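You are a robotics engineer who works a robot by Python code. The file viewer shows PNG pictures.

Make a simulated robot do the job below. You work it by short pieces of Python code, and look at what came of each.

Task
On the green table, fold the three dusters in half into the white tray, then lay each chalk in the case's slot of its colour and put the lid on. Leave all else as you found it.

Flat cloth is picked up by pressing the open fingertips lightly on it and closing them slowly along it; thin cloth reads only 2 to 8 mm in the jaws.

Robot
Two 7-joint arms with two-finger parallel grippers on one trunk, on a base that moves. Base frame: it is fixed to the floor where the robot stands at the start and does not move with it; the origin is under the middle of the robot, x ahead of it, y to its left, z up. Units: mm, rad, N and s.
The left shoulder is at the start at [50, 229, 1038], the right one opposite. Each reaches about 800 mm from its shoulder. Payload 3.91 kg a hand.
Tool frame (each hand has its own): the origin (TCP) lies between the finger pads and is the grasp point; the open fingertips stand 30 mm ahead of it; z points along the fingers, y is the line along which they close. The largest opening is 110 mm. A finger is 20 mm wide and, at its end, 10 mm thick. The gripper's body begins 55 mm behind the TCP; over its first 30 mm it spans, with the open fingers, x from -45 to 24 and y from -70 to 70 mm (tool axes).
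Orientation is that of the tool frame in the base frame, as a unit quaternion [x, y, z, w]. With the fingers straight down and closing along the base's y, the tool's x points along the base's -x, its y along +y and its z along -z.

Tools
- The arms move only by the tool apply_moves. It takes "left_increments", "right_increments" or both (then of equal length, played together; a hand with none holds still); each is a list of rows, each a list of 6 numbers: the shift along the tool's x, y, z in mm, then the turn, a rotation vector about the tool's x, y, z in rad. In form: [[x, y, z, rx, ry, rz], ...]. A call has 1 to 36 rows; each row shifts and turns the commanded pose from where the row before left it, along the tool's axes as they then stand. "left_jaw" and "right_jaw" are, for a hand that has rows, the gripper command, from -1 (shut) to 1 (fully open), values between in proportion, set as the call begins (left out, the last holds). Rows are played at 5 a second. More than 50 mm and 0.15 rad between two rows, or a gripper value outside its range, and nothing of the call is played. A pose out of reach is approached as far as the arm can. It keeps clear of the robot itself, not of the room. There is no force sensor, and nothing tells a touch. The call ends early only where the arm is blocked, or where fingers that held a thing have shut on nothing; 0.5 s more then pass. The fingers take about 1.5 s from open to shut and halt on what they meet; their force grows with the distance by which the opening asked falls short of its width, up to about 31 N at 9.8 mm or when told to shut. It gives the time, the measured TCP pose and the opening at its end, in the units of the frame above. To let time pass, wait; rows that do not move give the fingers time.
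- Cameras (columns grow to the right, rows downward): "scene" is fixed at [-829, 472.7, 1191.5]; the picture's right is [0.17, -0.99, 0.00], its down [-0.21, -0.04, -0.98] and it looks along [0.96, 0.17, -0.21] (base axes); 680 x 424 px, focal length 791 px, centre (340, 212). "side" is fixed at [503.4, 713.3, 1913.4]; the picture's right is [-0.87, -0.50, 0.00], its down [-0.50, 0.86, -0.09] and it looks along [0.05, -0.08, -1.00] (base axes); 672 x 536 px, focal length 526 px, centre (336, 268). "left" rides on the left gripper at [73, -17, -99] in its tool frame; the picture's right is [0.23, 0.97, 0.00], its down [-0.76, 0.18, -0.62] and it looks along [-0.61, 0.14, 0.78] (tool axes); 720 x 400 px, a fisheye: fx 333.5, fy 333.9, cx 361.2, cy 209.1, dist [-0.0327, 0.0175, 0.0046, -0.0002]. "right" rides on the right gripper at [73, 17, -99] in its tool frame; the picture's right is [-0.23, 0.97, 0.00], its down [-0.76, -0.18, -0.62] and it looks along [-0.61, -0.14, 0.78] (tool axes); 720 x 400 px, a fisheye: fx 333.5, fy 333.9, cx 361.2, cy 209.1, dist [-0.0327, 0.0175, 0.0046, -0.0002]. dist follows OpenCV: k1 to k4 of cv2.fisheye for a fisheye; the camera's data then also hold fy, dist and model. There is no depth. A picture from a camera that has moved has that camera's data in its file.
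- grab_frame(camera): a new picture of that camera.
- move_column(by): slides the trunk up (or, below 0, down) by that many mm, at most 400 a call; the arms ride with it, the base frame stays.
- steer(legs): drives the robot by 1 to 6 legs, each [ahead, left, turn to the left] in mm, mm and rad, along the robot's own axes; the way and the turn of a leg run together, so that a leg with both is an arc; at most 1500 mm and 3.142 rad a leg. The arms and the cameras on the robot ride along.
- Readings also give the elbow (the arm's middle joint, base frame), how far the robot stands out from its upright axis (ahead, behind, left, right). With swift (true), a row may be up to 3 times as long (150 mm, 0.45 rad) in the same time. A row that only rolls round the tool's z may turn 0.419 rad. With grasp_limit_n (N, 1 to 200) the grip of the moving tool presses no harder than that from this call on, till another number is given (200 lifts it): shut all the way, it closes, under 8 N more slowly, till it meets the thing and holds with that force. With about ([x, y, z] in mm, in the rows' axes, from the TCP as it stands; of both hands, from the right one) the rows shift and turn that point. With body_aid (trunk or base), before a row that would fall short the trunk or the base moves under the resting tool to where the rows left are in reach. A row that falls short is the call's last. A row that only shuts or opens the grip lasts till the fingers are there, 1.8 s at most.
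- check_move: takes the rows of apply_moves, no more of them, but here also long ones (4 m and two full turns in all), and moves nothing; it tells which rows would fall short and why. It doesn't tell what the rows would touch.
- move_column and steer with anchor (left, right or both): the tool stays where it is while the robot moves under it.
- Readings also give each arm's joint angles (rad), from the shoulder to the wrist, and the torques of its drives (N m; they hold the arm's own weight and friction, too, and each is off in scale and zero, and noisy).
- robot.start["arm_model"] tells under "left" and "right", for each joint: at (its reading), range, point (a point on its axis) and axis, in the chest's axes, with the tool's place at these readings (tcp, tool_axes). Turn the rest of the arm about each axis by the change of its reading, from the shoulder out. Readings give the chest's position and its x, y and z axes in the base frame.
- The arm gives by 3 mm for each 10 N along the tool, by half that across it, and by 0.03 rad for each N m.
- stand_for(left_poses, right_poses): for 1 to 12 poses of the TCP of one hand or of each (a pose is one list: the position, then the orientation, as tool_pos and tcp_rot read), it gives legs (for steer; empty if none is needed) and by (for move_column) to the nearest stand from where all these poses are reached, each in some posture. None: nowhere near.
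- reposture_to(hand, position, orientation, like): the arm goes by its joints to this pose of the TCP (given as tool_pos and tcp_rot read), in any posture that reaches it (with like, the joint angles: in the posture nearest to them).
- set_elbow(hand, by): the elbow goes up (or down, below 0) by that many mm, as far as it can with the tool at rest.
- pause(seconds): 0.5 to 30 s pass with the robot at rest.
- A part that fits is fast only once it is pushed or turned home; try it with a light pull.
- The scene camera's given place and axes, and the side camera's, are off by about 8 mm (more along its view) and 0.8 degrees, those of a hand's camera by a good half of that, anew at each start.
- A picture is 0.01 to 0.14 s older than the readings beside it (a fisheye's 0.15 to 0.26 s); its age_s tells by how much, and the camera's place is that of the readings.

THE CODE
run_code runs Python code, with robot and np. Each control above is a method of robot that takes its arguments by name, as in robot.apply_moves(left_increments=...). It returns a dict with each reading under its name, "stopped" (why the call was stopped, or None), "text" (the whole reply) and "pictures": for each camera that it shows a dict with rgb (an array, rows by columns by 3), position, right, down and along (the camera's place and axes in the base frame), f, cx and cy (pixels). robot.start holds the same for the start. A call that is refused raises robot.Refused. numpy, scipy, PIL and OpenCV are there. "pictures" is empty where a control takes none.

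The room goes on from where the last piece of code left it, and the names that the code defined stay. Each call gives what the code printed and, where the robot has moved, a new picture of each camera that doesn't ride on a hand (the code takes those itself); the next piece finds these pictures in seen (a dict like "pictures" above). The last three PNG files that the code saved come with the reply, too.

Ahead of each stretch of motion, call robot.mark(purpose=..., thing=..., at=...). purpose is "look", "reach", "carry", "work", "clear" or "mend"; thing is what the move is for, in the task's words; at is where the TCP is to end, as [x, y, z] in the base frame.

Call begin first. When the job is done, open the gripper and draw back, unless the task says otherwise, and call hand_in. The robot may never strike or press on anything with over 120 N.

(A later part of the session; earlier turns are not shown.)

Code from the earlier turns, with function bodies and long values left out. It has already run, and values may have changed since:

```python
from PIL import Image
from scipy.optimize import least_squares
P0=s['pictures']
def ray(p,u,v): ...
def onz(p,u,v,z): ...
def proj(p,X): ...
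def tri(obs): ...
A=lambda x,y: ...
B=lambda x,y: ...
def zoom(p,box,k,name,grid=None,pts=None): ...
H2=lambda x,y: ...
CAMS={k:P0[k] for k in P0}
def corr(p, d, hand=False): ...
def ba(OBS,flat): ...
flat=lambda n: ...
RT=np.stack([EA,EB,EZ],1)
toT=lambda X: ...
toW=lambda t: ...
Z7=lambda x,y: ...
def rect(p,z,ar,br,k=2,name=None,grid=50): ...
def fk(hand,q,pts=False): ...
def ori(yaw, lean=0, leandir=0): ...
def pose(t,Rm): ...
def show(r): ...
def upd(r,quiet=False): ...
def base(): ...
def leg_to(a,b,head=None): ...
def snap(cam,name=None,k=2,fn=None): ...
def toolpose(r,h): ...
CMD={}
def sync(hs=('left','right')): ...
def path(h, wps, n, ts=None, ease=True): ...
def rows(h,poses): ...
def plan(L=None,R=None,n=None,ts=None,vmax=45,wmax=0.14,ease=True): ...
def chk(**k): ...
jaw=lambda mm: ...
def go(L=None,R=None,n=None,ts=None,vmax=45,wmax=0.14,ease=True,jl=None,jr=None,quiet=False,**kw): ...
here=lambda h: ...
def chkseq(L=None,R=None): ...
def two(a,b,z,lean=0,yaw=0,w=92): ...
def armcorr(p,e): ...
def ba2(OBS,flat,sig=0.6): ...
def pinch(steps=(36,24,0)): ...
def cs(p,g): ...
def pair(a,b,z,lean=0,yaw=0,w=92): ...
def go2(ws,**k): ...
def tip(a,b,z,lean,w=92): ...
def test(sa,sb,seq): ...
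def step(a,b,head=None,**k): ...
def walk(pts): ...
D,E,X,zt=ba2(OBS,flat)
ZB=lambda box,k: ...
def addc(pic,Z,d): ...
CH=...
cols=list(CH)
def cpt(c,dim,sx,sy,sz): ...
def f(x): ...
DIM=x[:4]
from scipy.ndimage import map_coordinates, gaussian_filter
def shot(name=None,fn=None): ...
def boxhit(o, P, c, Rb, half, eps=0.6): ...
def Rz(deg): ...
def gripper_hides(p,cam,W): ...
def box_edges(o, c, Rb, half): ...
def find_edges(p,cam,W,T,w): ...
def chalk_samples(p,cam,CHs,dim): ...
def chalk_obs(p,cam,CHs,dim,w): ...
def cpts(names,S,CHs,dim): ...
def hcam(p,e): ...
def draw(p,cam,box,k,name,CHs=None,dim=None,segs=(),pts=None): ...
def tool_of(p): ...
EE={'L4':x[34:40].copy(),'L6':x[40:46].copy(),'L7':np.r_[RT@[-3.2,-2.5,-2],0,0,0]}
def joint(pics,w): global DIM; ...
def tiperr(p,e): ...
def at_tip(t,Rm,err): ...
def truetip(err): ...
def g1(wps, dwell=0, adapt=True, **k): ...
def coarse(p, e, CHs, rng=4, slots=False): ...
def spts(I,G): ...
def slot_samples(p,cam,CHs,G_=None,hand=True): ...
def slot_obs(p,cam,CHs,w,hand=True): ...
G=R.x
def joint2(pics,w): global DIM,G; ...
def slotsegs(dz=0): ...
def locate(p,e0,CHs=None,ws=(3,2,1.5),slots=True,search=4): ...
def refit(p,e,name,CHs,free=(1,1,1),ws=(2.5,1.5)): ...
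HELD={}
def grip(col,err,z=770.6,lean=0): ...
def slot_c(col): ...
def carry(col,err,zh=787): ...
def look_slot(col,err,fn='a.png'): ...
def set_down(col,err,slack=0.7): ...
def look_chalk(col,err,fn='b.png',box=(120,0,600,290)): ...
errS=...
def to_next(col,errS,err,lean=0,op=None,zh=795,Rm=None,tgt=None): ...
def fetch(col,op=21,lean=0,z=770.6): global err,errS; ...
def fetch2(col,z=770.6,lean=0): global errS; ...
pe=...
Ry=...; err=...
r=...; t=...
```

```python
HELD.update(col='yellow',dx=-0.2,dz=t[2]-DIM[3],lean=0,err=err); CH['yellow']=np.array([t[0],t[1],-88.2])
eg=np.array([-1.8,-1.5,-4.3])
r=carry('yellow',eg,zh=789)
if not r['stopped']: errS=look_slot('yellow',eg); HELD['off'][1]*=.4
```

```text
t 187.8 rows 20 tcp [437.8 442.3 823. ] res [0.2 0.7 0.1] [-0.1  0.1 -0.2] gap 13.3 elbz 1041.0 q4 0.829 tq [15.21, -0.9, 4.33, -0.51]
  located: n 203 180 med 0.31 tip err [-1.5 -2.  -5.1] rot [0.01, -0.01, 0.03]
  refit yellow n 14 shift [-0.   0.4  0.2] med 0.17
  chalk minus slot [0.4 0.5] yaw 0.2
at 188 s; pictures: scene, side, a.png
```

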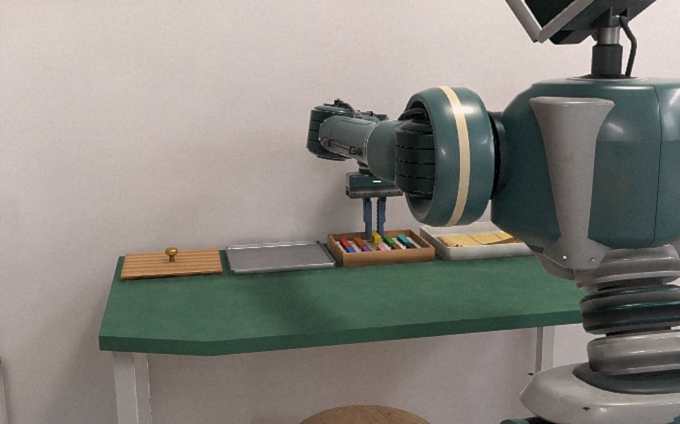

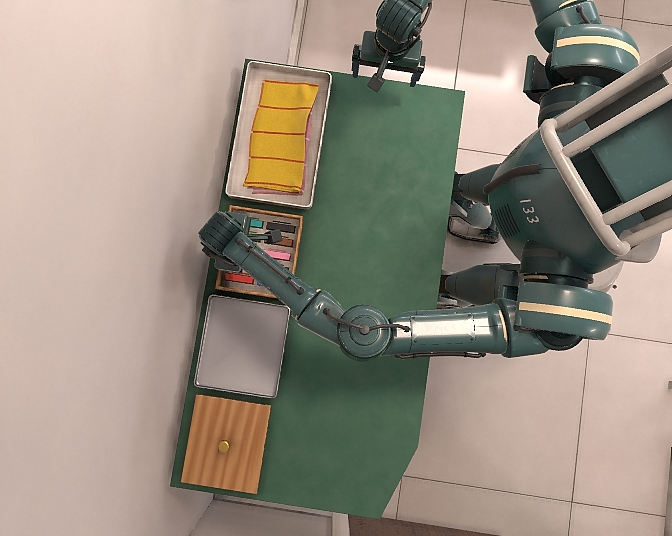

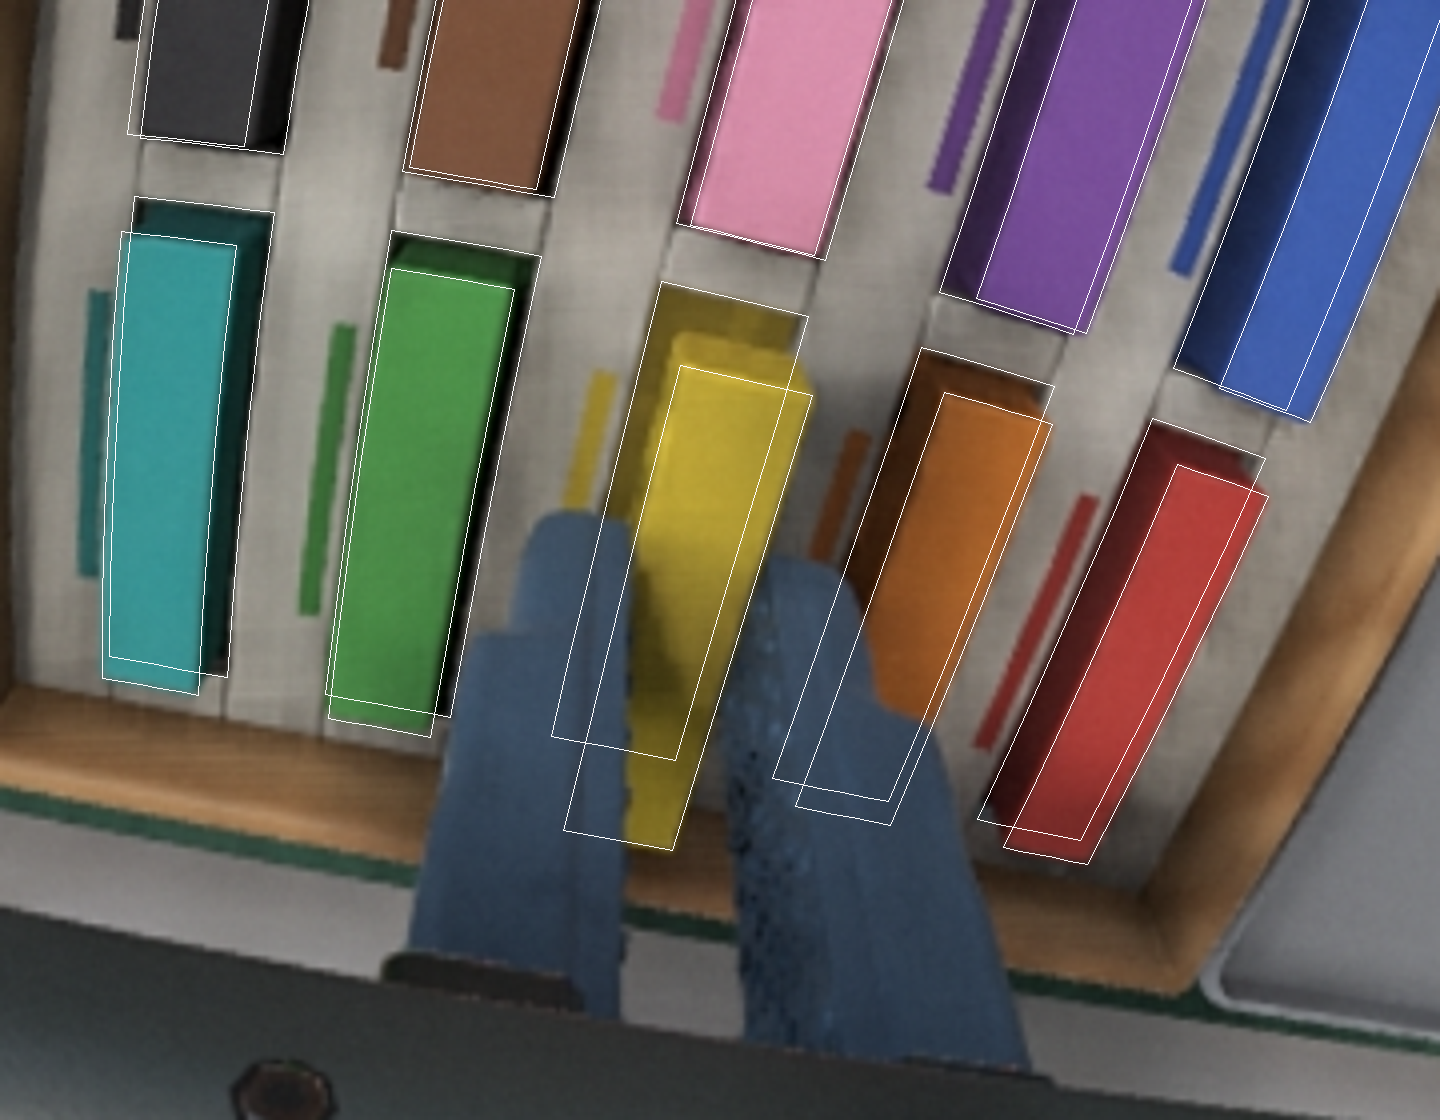

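```python
for n in('C_orange','C_brown','C_teal','C_red'):
    p=CAMS[n]
cO=hcam(CAMS['C_orange'],pe); c10=hcam(CAMS['L10'],EE['L10']); c5=armcorr(corr(CAMS['L5'],D['left']),E['L5'])
ims=[zoom(CAMS['C_orange'],(490,215,560,285),9,None),zoom(CAMS['L10'],(610,220,680,290),9,None),zoom(CAMS['L5'],(640,185,710,255),9,None)]
Image.fromarray(np.hstack([np.array(i) for i in ims])).save('a.png')
zoom(P0['scene'],(112,238,232,288),12,'b.png')
zoom(CAMS['L5'],(530,50,720,310),5,'c.png');
```

```text
at 188 s; pictures: a.png, b.png, c.png
```

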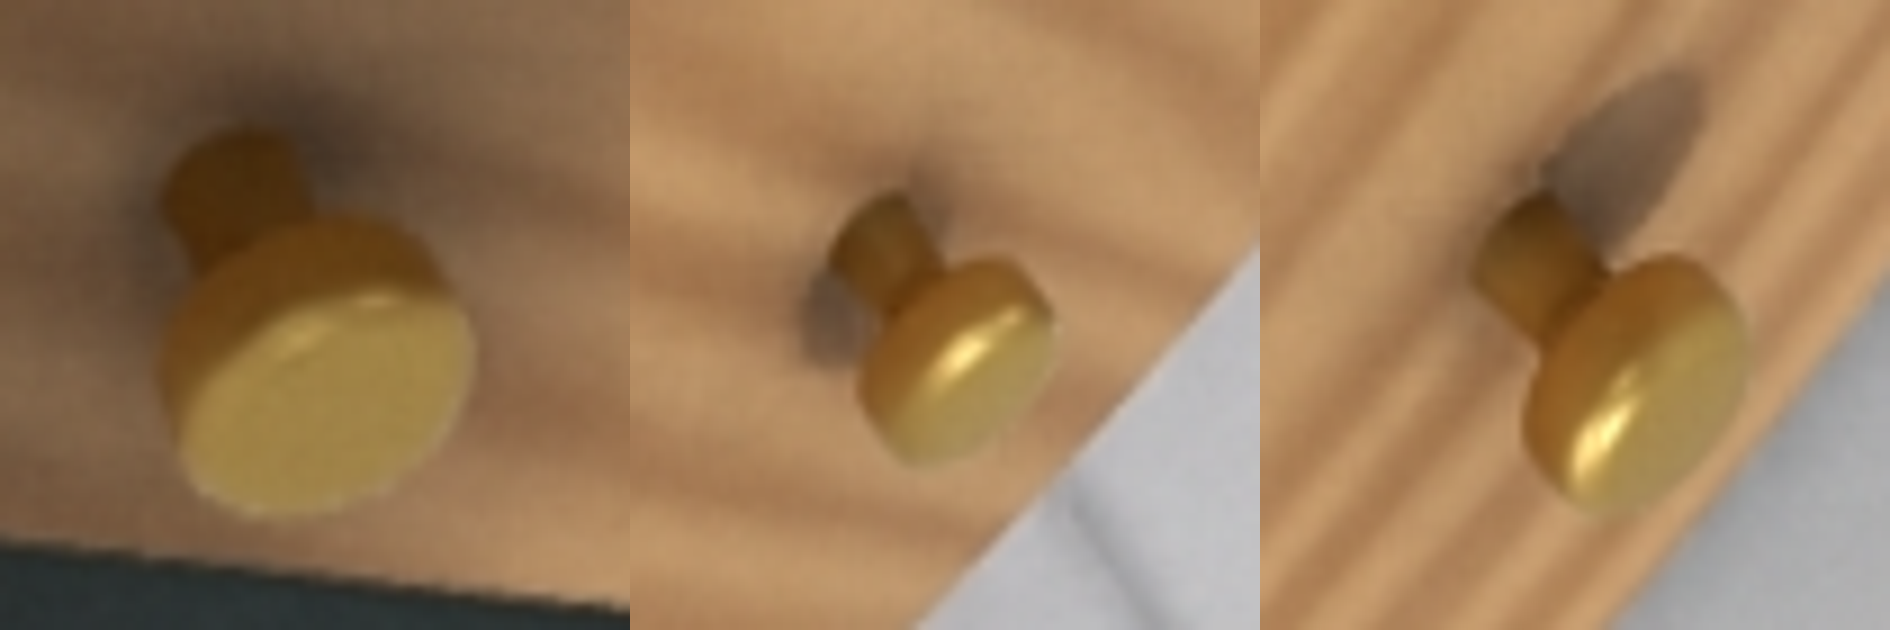

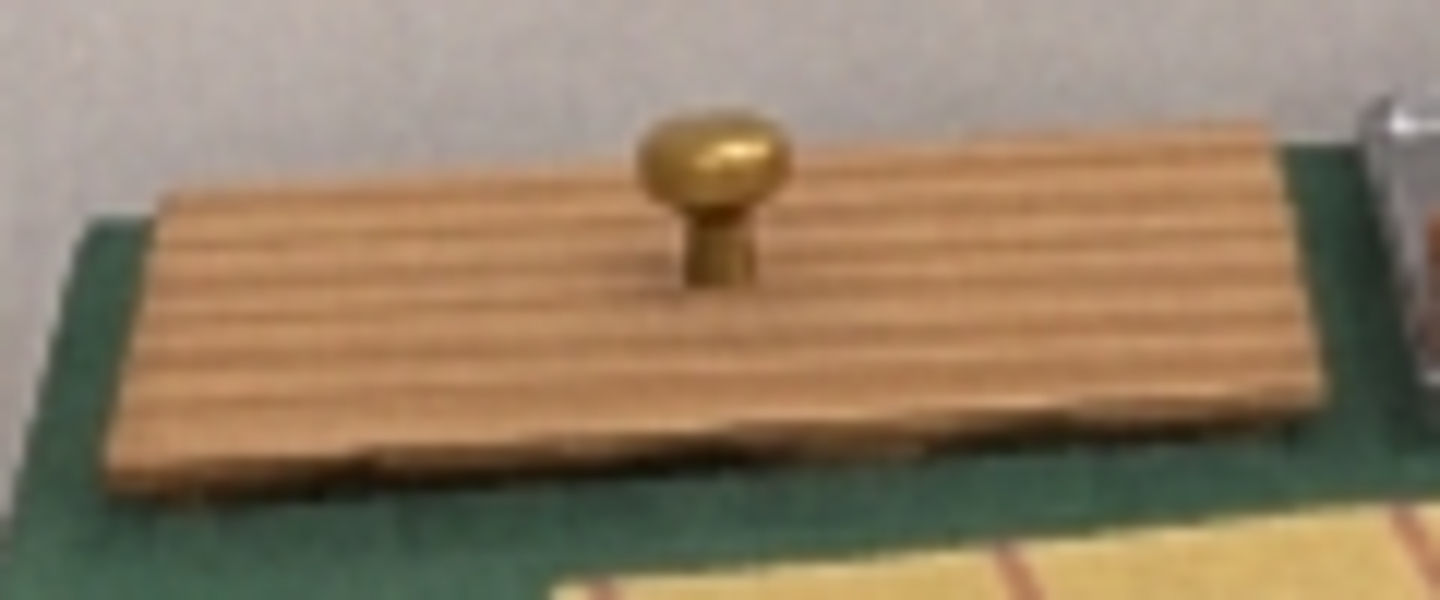

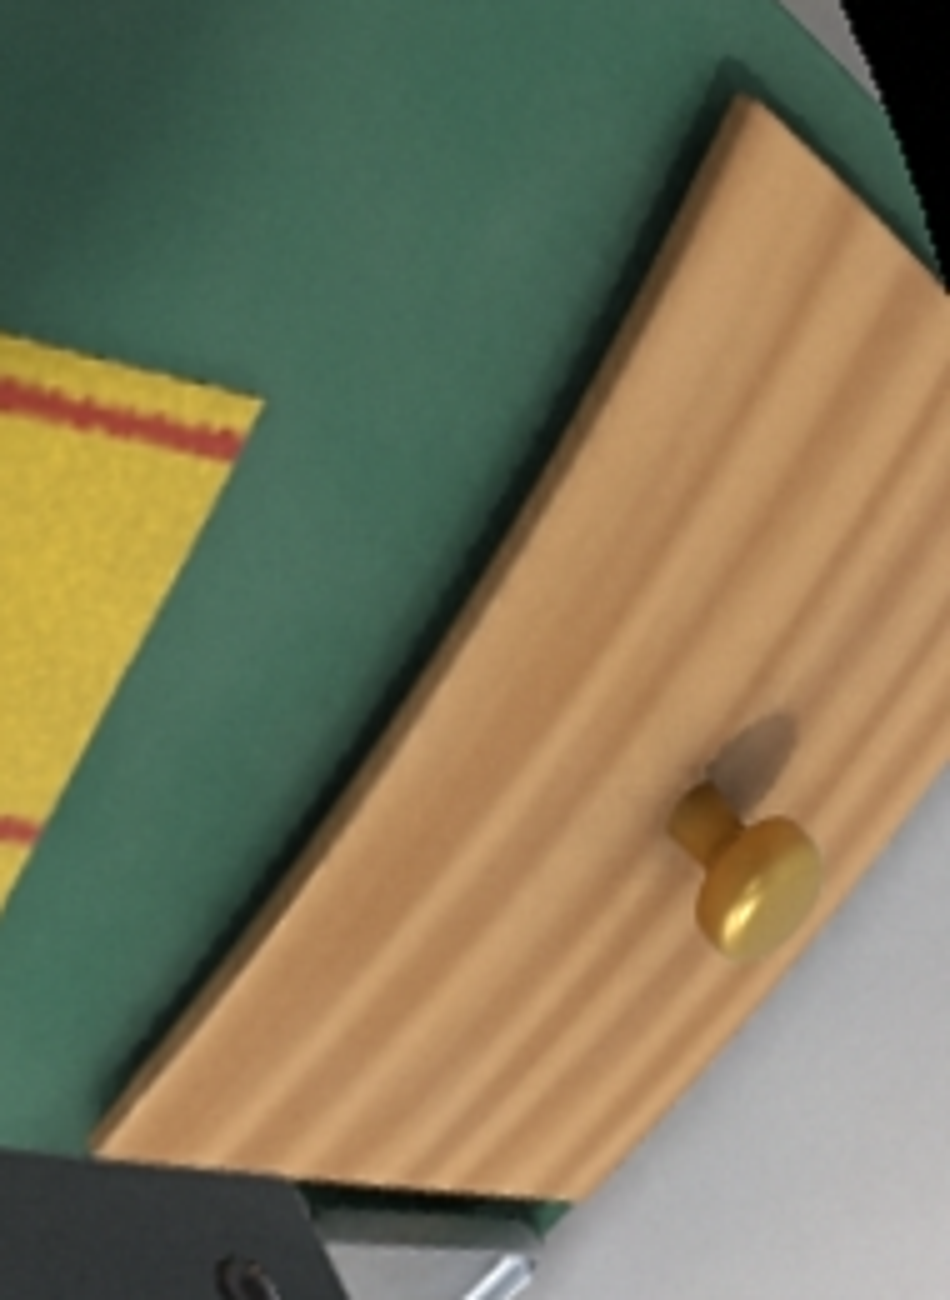

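```python
Za,Zb2,Zc=ZB((490,215),9),ZB((610,220),9),ZB((640,185),9)
print('knob top',*(lambda X_,r:(toT(X_),r))(*tri([(cO,*Za(327,402)),(c10,*Zb2(985-630,392)),(c5,*Zc(1668-1260,418))])))
print('stem foot',*(lambda X_,r:(toT(X_),r))(*tri([(cO,*Za(230,185)),(c10,*Zb2(868-630,237)),(c5,*Zc(1520-1260,245))])))
print('head dia',np.linalg.norm(onz(cO,*Za(170,440),790)-onz(cO,*Za(465,290),790)))
def bsamples(p,cam,B,hand=True,n=25,occ=()):
    # B: a,b,yaw,La,Lb,ztop,thickness
    o=toT(cam['position']); half=np.array([B[3],B[4],B[6]])/2; c=np.array([B[0],B[1],B[5]-half[2]]); Rb=Rz(B[2]); ol=(o-c)@Rb; S=[];T=[]
    for ax in(0,1):
        for sg in(-1,1):
            facing=sg*ol[1-ax]>half[1-ax]
            for t in np.linspace(-.93,.93,n):
                s_=np.zeros(3); s_[ax]=t; s_[1-ax]=sg; s_[2]=-1 if facing else 1; S.append(s_); T.append(Rb[:,ax])
    S=np.array(S); P=c+(S*half)@Rb.T; h=gripper_hides(p,cam,toW(P)) if hand else np.zeros(len(P),bool)
    return S[~h],P[~h],np.array(T)[~h]
def bpts(S,B): 
    half=np.array([B[3],B[4],B[6]])/2; return np.array([B[0],B[1],B[5]-half[2]])+(S*half)@Rz(B[2]).T
def fitbox(B,views,free,ws=(4,2.5,1.5)):
    B=np.array(B,float); free=np.array(free,bool)
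    for w in ws:
        ob=[]
        for p,cam,hand in views:
            S,P,T=bsamples(p,cam,B,hand)
            if len(S)==0: continue
            q,nv,ok=find_edges(p,cam,toW(P),T@RT.T,w if hand else min(w,2)); ob.append((cam,S[ok],q[ok],nv[ok]))
        def f(x):
            b=B.copy(); b[free]=x; return np.concatenate([((proj(c,toW(bpts(S,b)))-q)*nv).sum(1)/.5 for c,S,q,nv in ob]+[(x-B[free])/5])
        R=least_squares(f,B[free],loss='cauchy'); B[free]=R.x
    print('box',B.round(2).tolist(),'n',len(R.fun),'med',(np.median(np.abs(R.fun))*.5).round(2)); return B
def bsegs(B,z=1):
    cc=[(-1,-1),(1,-1),(1,1),(-1,1)]; return [bpts(np.array([(*cc[i],z),(*cc[(i+1)%4],z)],float),B) for i in range(4)]
sideC=corr(CAMS['side'],D['side'])
LID=fitbox([403.5,850,0,160,183,770,4.5],[(CAMS['C_orange'],cO,True),(CAMS['L10'],c10,True),(CAMS['L9'],hcam(CAMS['L9'],EE['L9']),True),(CAMS['L7'],hcam(CAMS['L7'],EE['L7']),True),(CAMS['side'],sideC,False)],[1]*7)
draw(CAMS['L10'],c10,(520,130,720,320),6,'a.png',segs=bsegs(LID)+bsegs(LID,-1))
CASE=np.array([G[0],G[1],G[2],160,183,787.5,27.5]); IN=CASE.copy(); IN[3:5]=[149.5,171]
draw(CAMS['L10'],c10,(20,0,330,250),5,'b.png',segs=bsegs(CASE)+bsegs(IN))
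draw(CAMS['L6'],hcam(CAMS['L6'],EE['L6']),(400,90,560,260),8,'c.png',segs=bsegs(CASE)+bsegs(IN))
```

```text
knob top [403.8 850.4 794.4] [1.0, 0.8, 0.3]
stem foot [404.5 850.5 770.5] [0.2, 0.3, 0.1]
head dia 24.746810070480645
box [404.33, 850.27, 0.11, 160.84, 183.43, 769.71, 3.02] n 299 med 0.13
at 188 s; pictures: a.png, b.png, c.png
```

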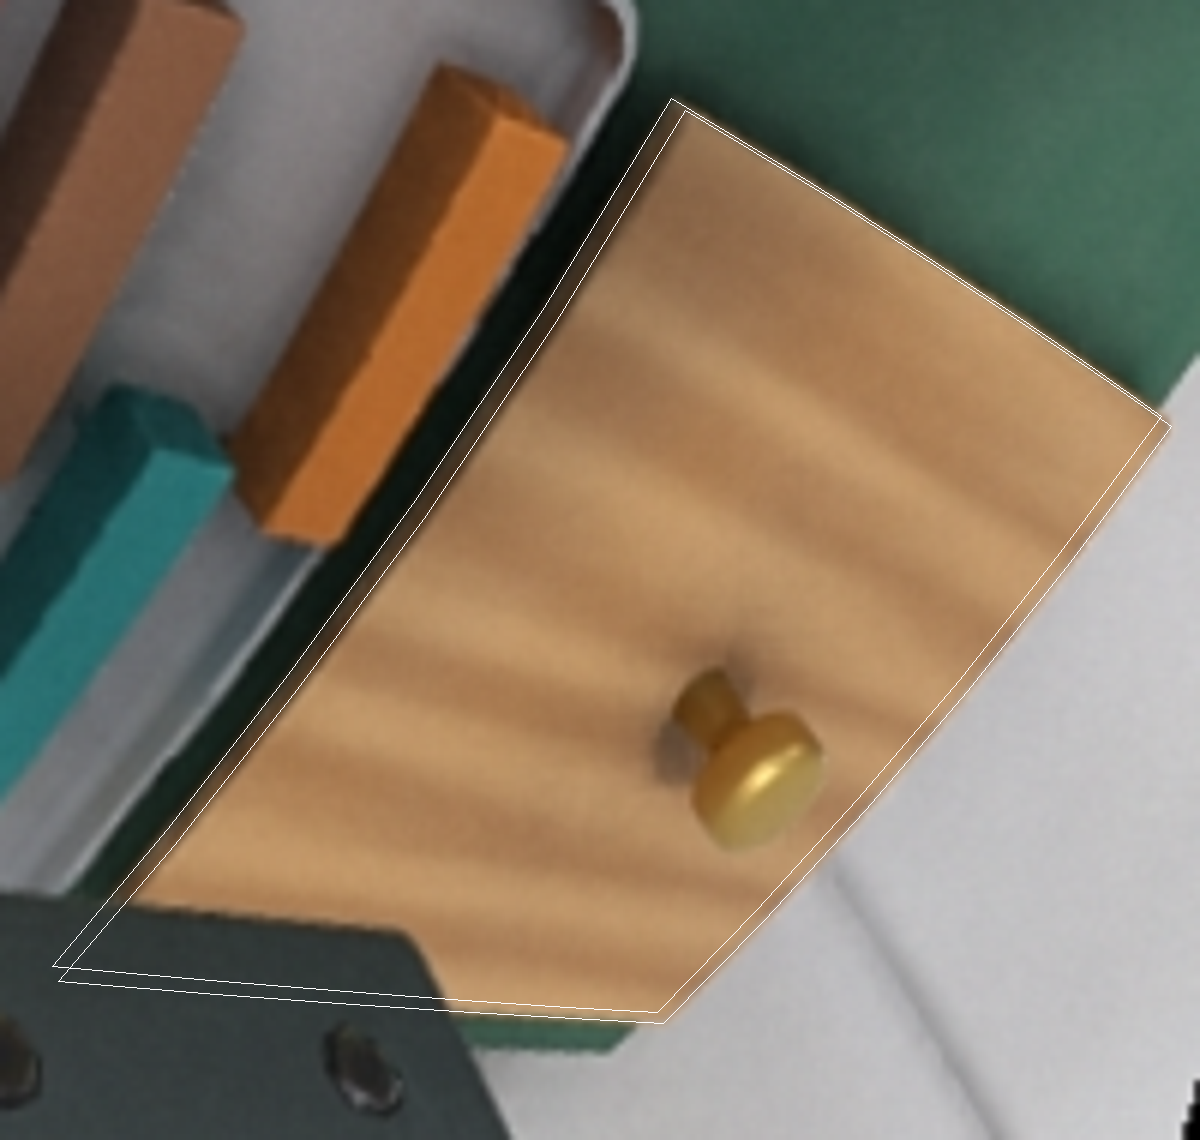

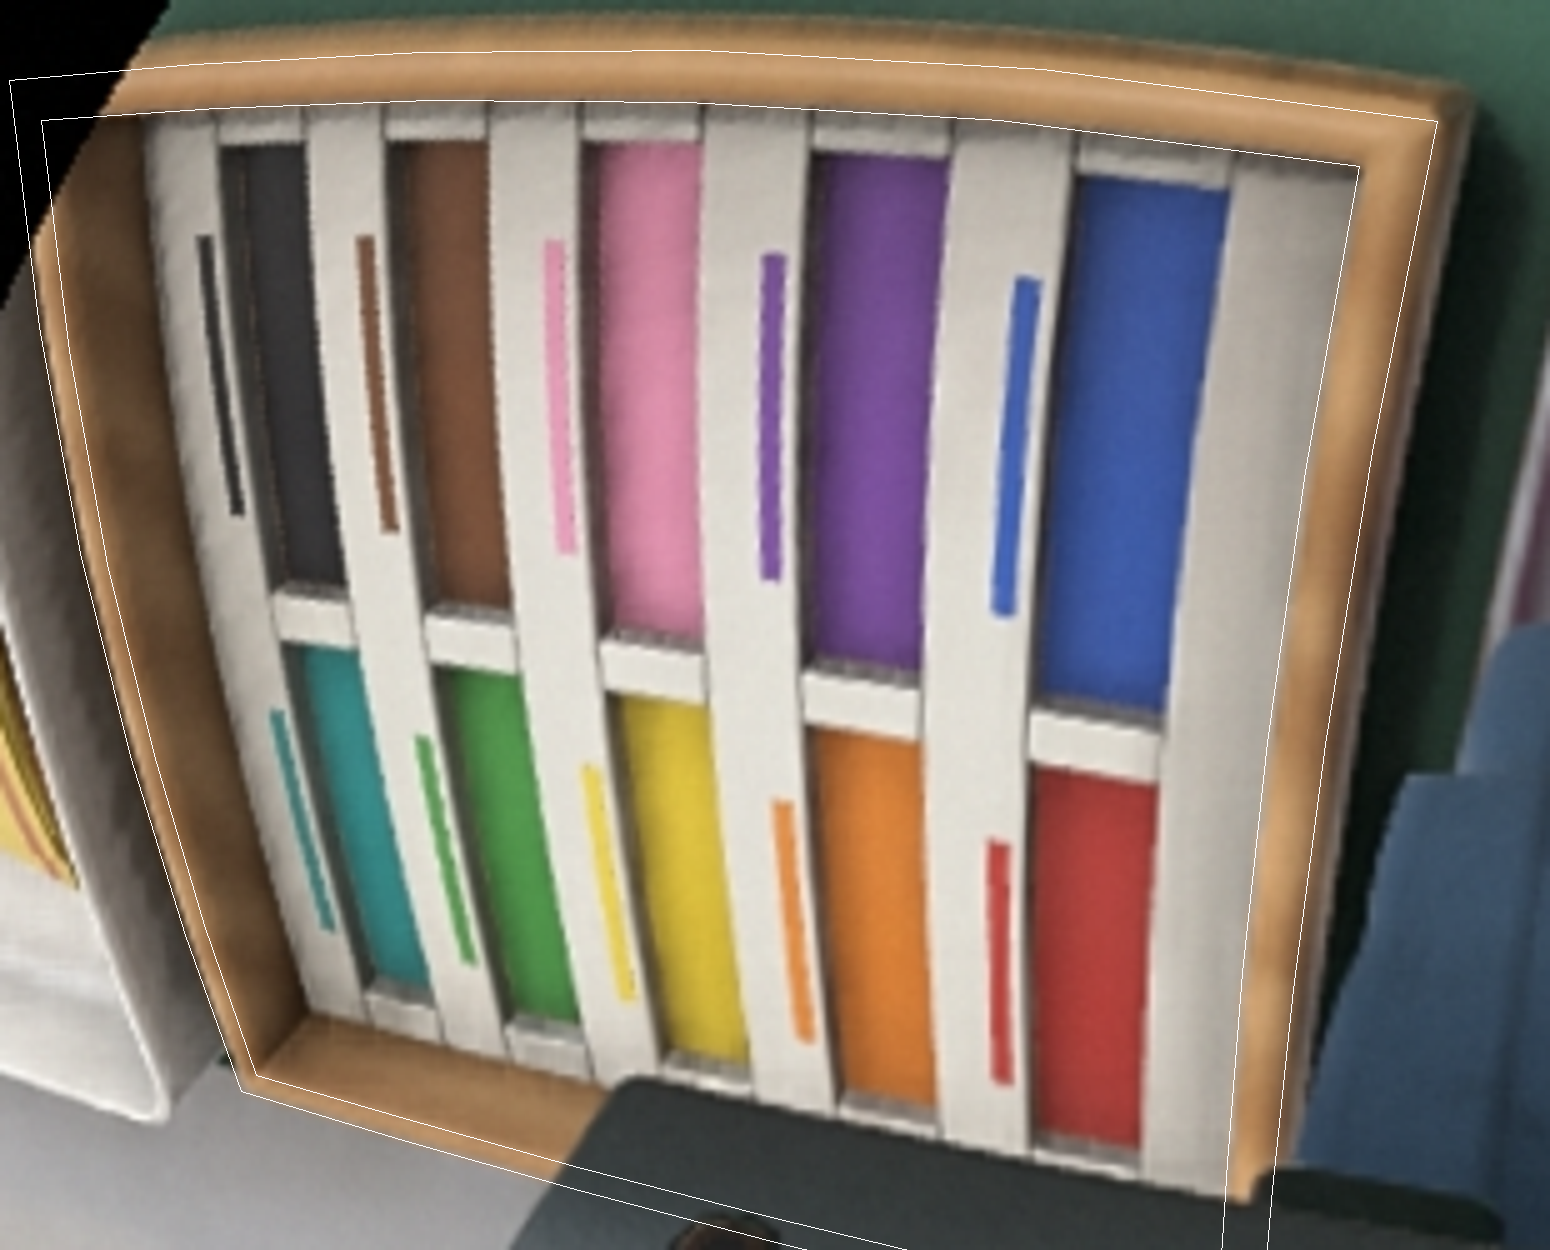

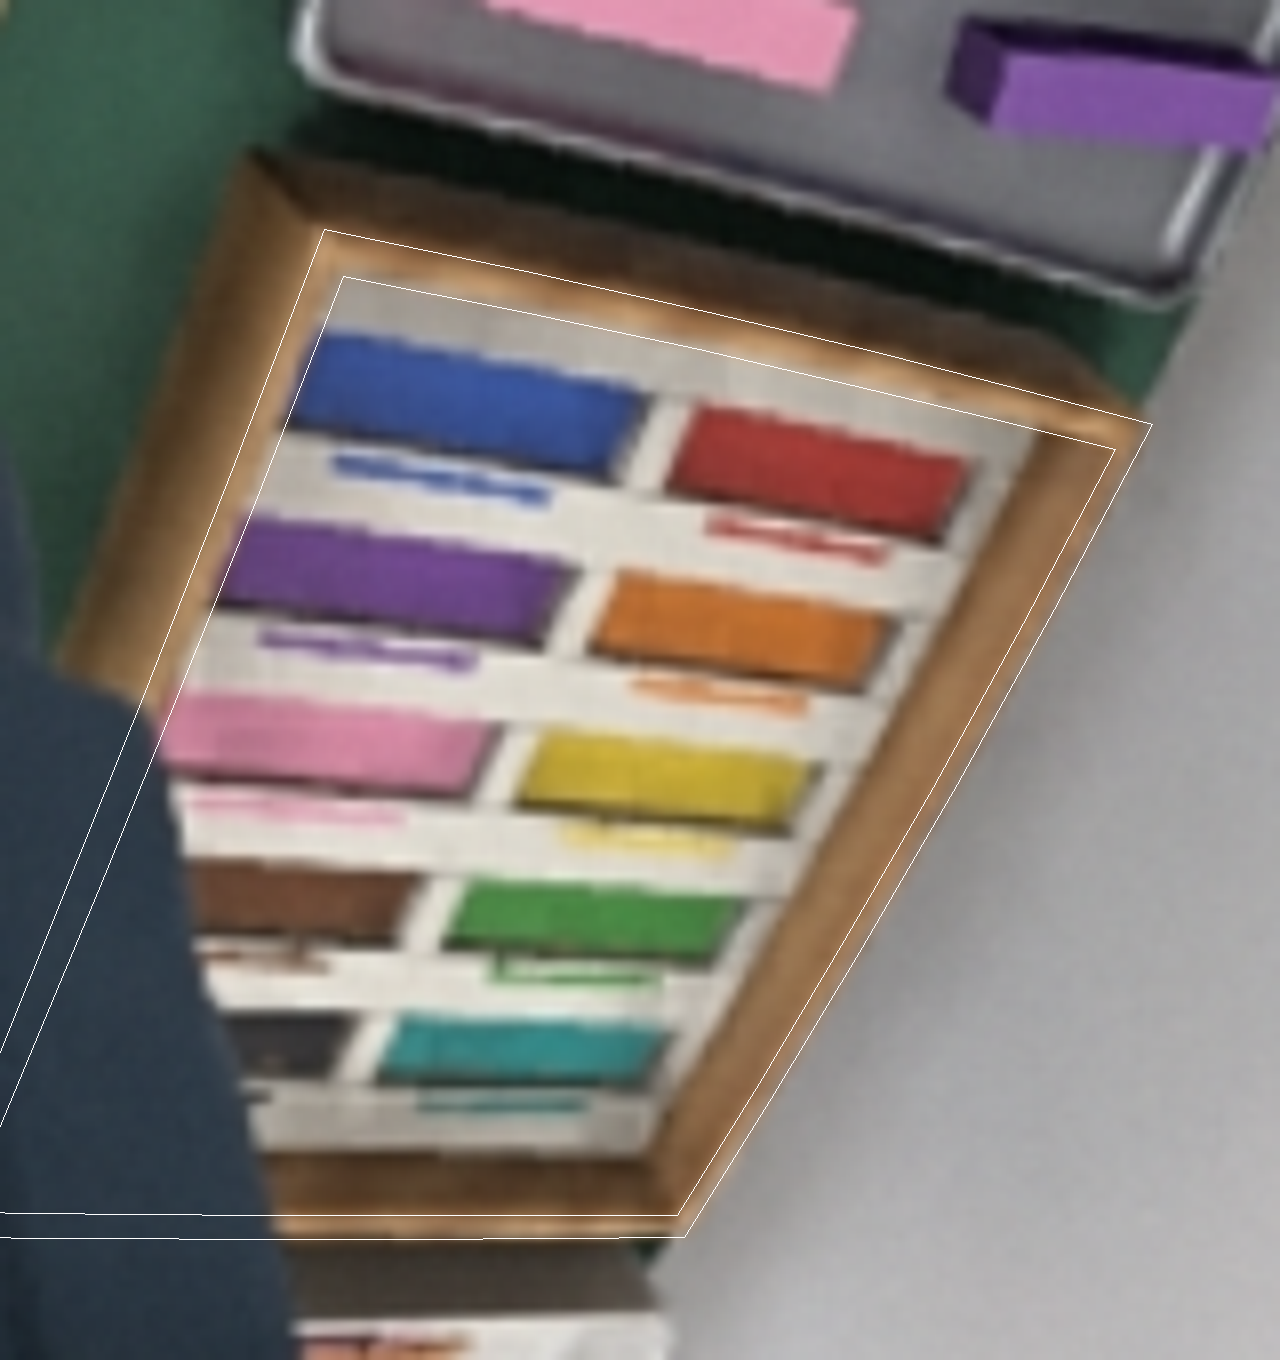

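```python
errS[2]=-4.6
RL=ori(30,15,30); LD=np.array([np.cos(np.radians(30)),np.sin(np.radians(30)),0])
if set_down('yellow',errS,.4):
    t=truetip(errS); eg=np.array([-1,-2,-3.6])
    chkseq(L=[at_tip((403,442,815),RL,eg),at_tip(np.array([404.3,850.3,815])+3.5*LD,RL,eg),at_tip(np.array([404.3,850.3,775])+3.5*LD,RL,eg)])
    robot.mark(purpose='reach',thing='lid',at=list(toW(at_tip(np.array([404.3,850.3,776])+3.5*LD,RL,eg)[0])))
    g1([at_tip(t+[0,0,22],CMD['left'][1],errS),at_tip((405,450,822),RL,eg)],ts=[.3,1],dwell=2)
    p=shot('K0','l.png'); eK=locate(p,np.r_[RT@eg,0,0,0])
    for k in cols:
        CH[k]=refit(p,eK,k,CH); print('  ',k,'minus slot',CH[k][:2]-slot_c(k)[:2],round(CH[k][2]-G[2],1))
```

```text
t 188.7 rows 2 tcp [437.4 441.9 809.6] res [ 0.1 -0.1  0.2] [-0.1  0.1  0. ] gap 13.3 elbz 1033.8 q4 0.822 tq [15.16, 0.27, 4.16, 0.06]
  chalk bottom above slot floor 0.6 off [ 0.1 -0.1]
t 189.2 rows 1 tcp [437.4 442.  809.5] res [0.1 0.  0.1] [-0.1  0.1  0. ] gap 18.2 elbz 1034.0 q4 0.822 tq [15.09, -0.34, 4.15, -0.2]
every row is in reach
t 191.3 rows 10 tcp [399.5 448.  853.9] res [ 0.1 -0.1 -0.3] [ 0. -0.  0.] gap 18.2 elbz 1076.9 q4 1.379 tq [13.86, -0.12, 6.05, -0.34]
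  located: n 259 266 med 0.21 tip err [ 0.2 -2.9 -4.1] rot [0.06, -0.01, -0.02]
  refit purple n 31 shift [ 0.4  0.  -0. ] med 0.12
   purple minus slot [0.4 0. ] -0.0
  refit pink n 28 shift [-0.3 -0.   0.1] med 0.17
   pink minus slot [ 0.  -0.9] -0.1
  refit blue n 32 shift [ 0.1  0.1 -0.2] med 0.1
   blue minus slot [0.9 0.8] -0.2
  too few edges of black
   black minus slot [ 0.2 -0.4] -0.2
  refit red n 17 shift [-0.1  0.  -0.3] med 0.1
   red minus slot [ 0.1 -0.4] -0.2
  refit green n 16 shift [-0.1 -0.3 -0.7] med 0.16
   green minus slot [-0.1 -0.3] -0.7
  refit yellow n 27 shift [-0.   0.2  0.1] med 0.08
   yellow minus slot [-0.   0.2] 0.1
  refit brown n 14 shift [ 0.7  0.2 -0.8] med 0.17
   brown minus slot [0.7 0.2] -0.8
  refit teal n 29 shift [ 0.2  0.  -0.3] med 0.1
   teal minus slot [0.2 0. ] -0.3
  refit orange n 26 shift [-0.1  0.1  0.2] med 0.15
   orange minus slot [0.1 0.1] 0.3
at 191 s; pictures: scene, side, l.png
```

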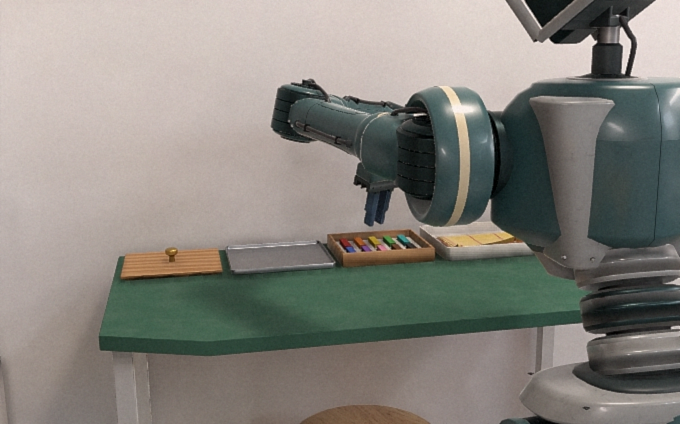

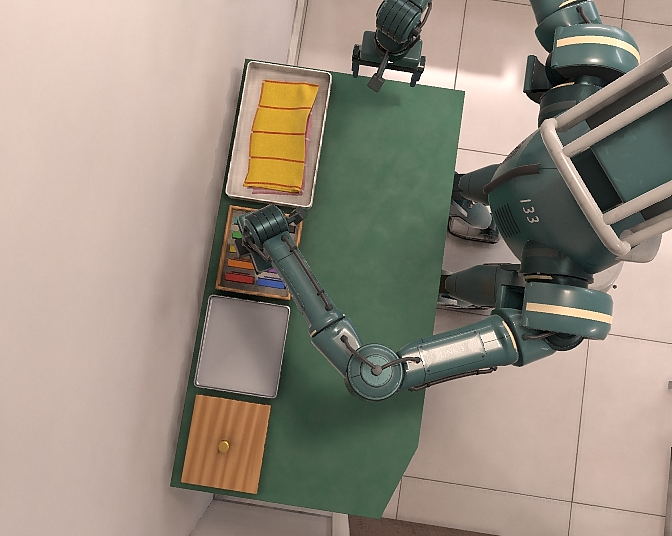

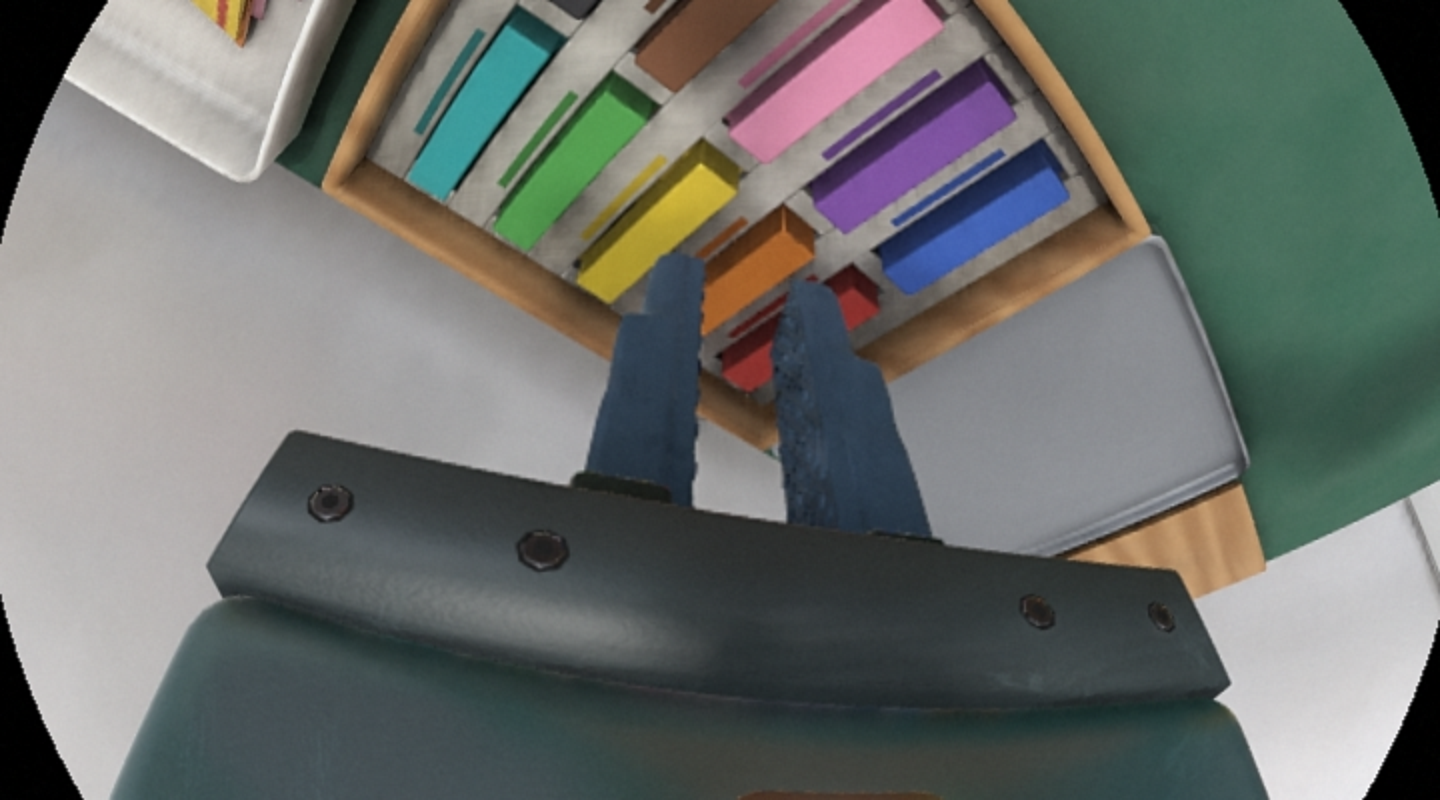

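```python
errK=tiperr(CAMS['K0'],eK); eg=np.array([-2.5,-1.5,-4])
KN=np.array([404.2,850.3,0])
g1([at_tip((400,650,825),RL,eg),at_tip(KN+[0,0,806]-2*LD,RL,eg)],jl=44,dwell=2)
def locate_box(p,e,B,ws=(6,3,2,1.5)):
    for w in ws:
        cam=hcam(p,e); S,P,T=bsamples(p,cam,B,n=40); W=toW(P); q,nv,ok=find_edges(p,cam,W,T@RT.T,w); W,q,nv=W[ok],q[ok],nv[ok]; e0=e.copy()
        R=least_squares(lambda e:np.r_[((proj(hcam(p,e),W)-q)*nv).sum(1)/(.4 if w<3 else 1),(e[:3]-RT@eg)/2,e[3:]/.002],e,loss='cauchy',x_scale='jac'); e=R.x
    print('n',len(W),'med',(np.median(np.abs(R.fun))*.4).round(2),'tip err',tiperr(p,e),np.degrees(e[3:]@RT)); return e
p=shot('K1'); e=locate_box(p,np.r_[RT@eg,0,0,0],LID)
ring=[(KN+[12*np.cos(a),12*np.sin(a),793],KN+[12*np.cos(a+.5),12*np.sin(a+.5),793]) for a in np.arange(0,6.2,.5)]
draw(p,hcam(p,e),(60,0,660,300),2.6,'a.png',segs=bsegs(LID)+ring)
```

```text
t 194.2 rows 14 tcp [397.9 847.1 838.8] res [-0.4  0.2  0.2] [-0.1 -0.  -0.2] gap 44.2 elbz 1045.9 q4 0.773 tq [12.21, -0.46, 3.68, -0.14]
n 87 med 0.11 tip err [-3.4 -1.5 -5. ] [ 0.2 -0.6 -0. ]
at 194 s; pictures: scene, side, a.png
```

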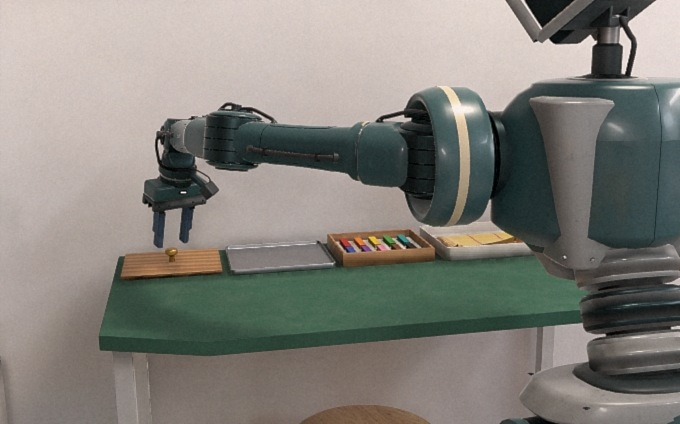

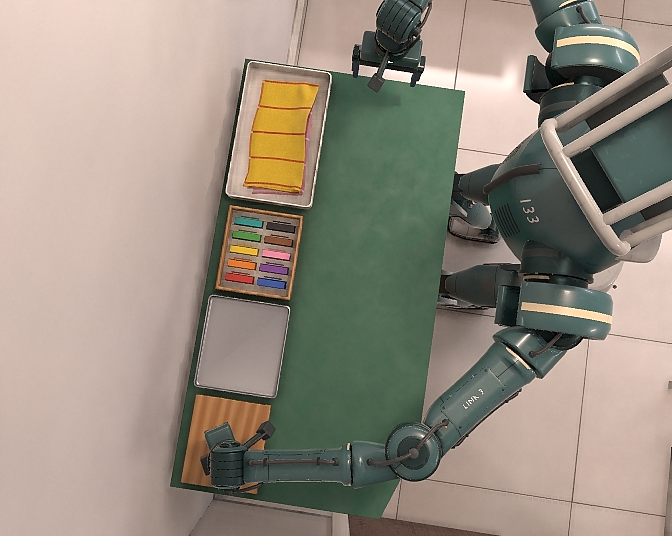

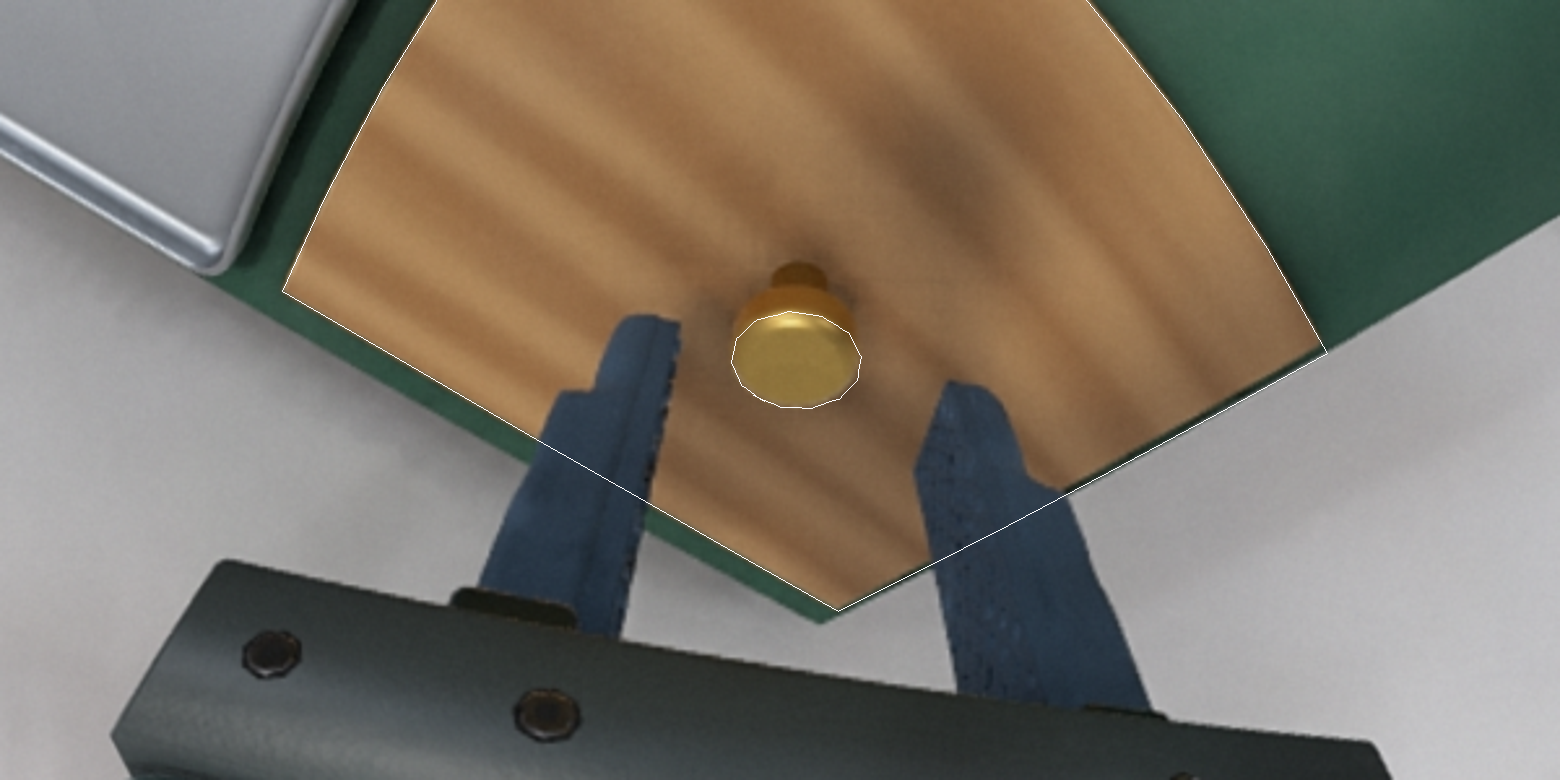

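```python
def woody(p):
    q=dict(p); im=gaussian_filter(p['rgb'].astype(float),(.6,.6,0)); w=np.clip((im[...,0]-im[...,1])/(im[...,0]+im[...,1]+20)*500,0,55)
    q['sm']=np.repeat(w[...,None],3,2); return q
e=locate_box(woody(p),np.r_[RT@eg,0,0,0],LID); draw(p,hcam(p,e),(60,0,660,300),2.6,'a.png',segs=bsegs(LID)+ring)
errN=tiperr(p,e)
if np.abs(errN-eg).max()<3:
    r=g1([at_tip(KN+[0,0,777]+3.2*LD,RL,errN)],vmax=14,adapt=False)
    if not r['stopped']:
        r=g1([here('left')],n=1,jl=0,grasp_limit_n=30,adapt=False); r=g1([here('left')],n=1,adapt=False)
        p=shot('K2'); eg=errN; e2=locate_box(woody(p),e,LID); draw(p,hcam(p,e2),(60,0,660,300),2.6,'b.png',segs=bsegs(LID)+ring)
```

```text
n 93 med 0.08 tip err [-2.8 -1.6 -3.4] [ 0.4  0.3 -0.1]
t 195.2 rows 3 tcp [403.7 849.9 809.2] res [0.5 0.3 0.2] [-0.1 -0.2 -0.1] gap 44.2 elbz 1031.0 q4 0.686 tq [12.12, 0.24, 3.67, -0.05]
t 196.0 rows 1 tcp [403.9 849.4 809.2] res [ 0.8 -0.2  0.2] [-0.  -0.2 -0.2] gap 22.9 elbz 1031.0 q4 0.688 tq [12.05, 0.55, 3.44, -0.76]
t 196.3 rows 1 tcp [403.9 849.5 809.2] res [ 0.8 -0.1  0.2] [-0.  -0.2 -0.2] gap 22.9 elbz 1031.0 q4 0.688 tq [12.07, 0.57, 3.29, -0.79]
n 82 med 0.08 tip err [-3.2 -2.3 -3.4] [ 0.5  0.2 -0.1]
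at 196 s; pictures: scene, side, a.png, b.png
```

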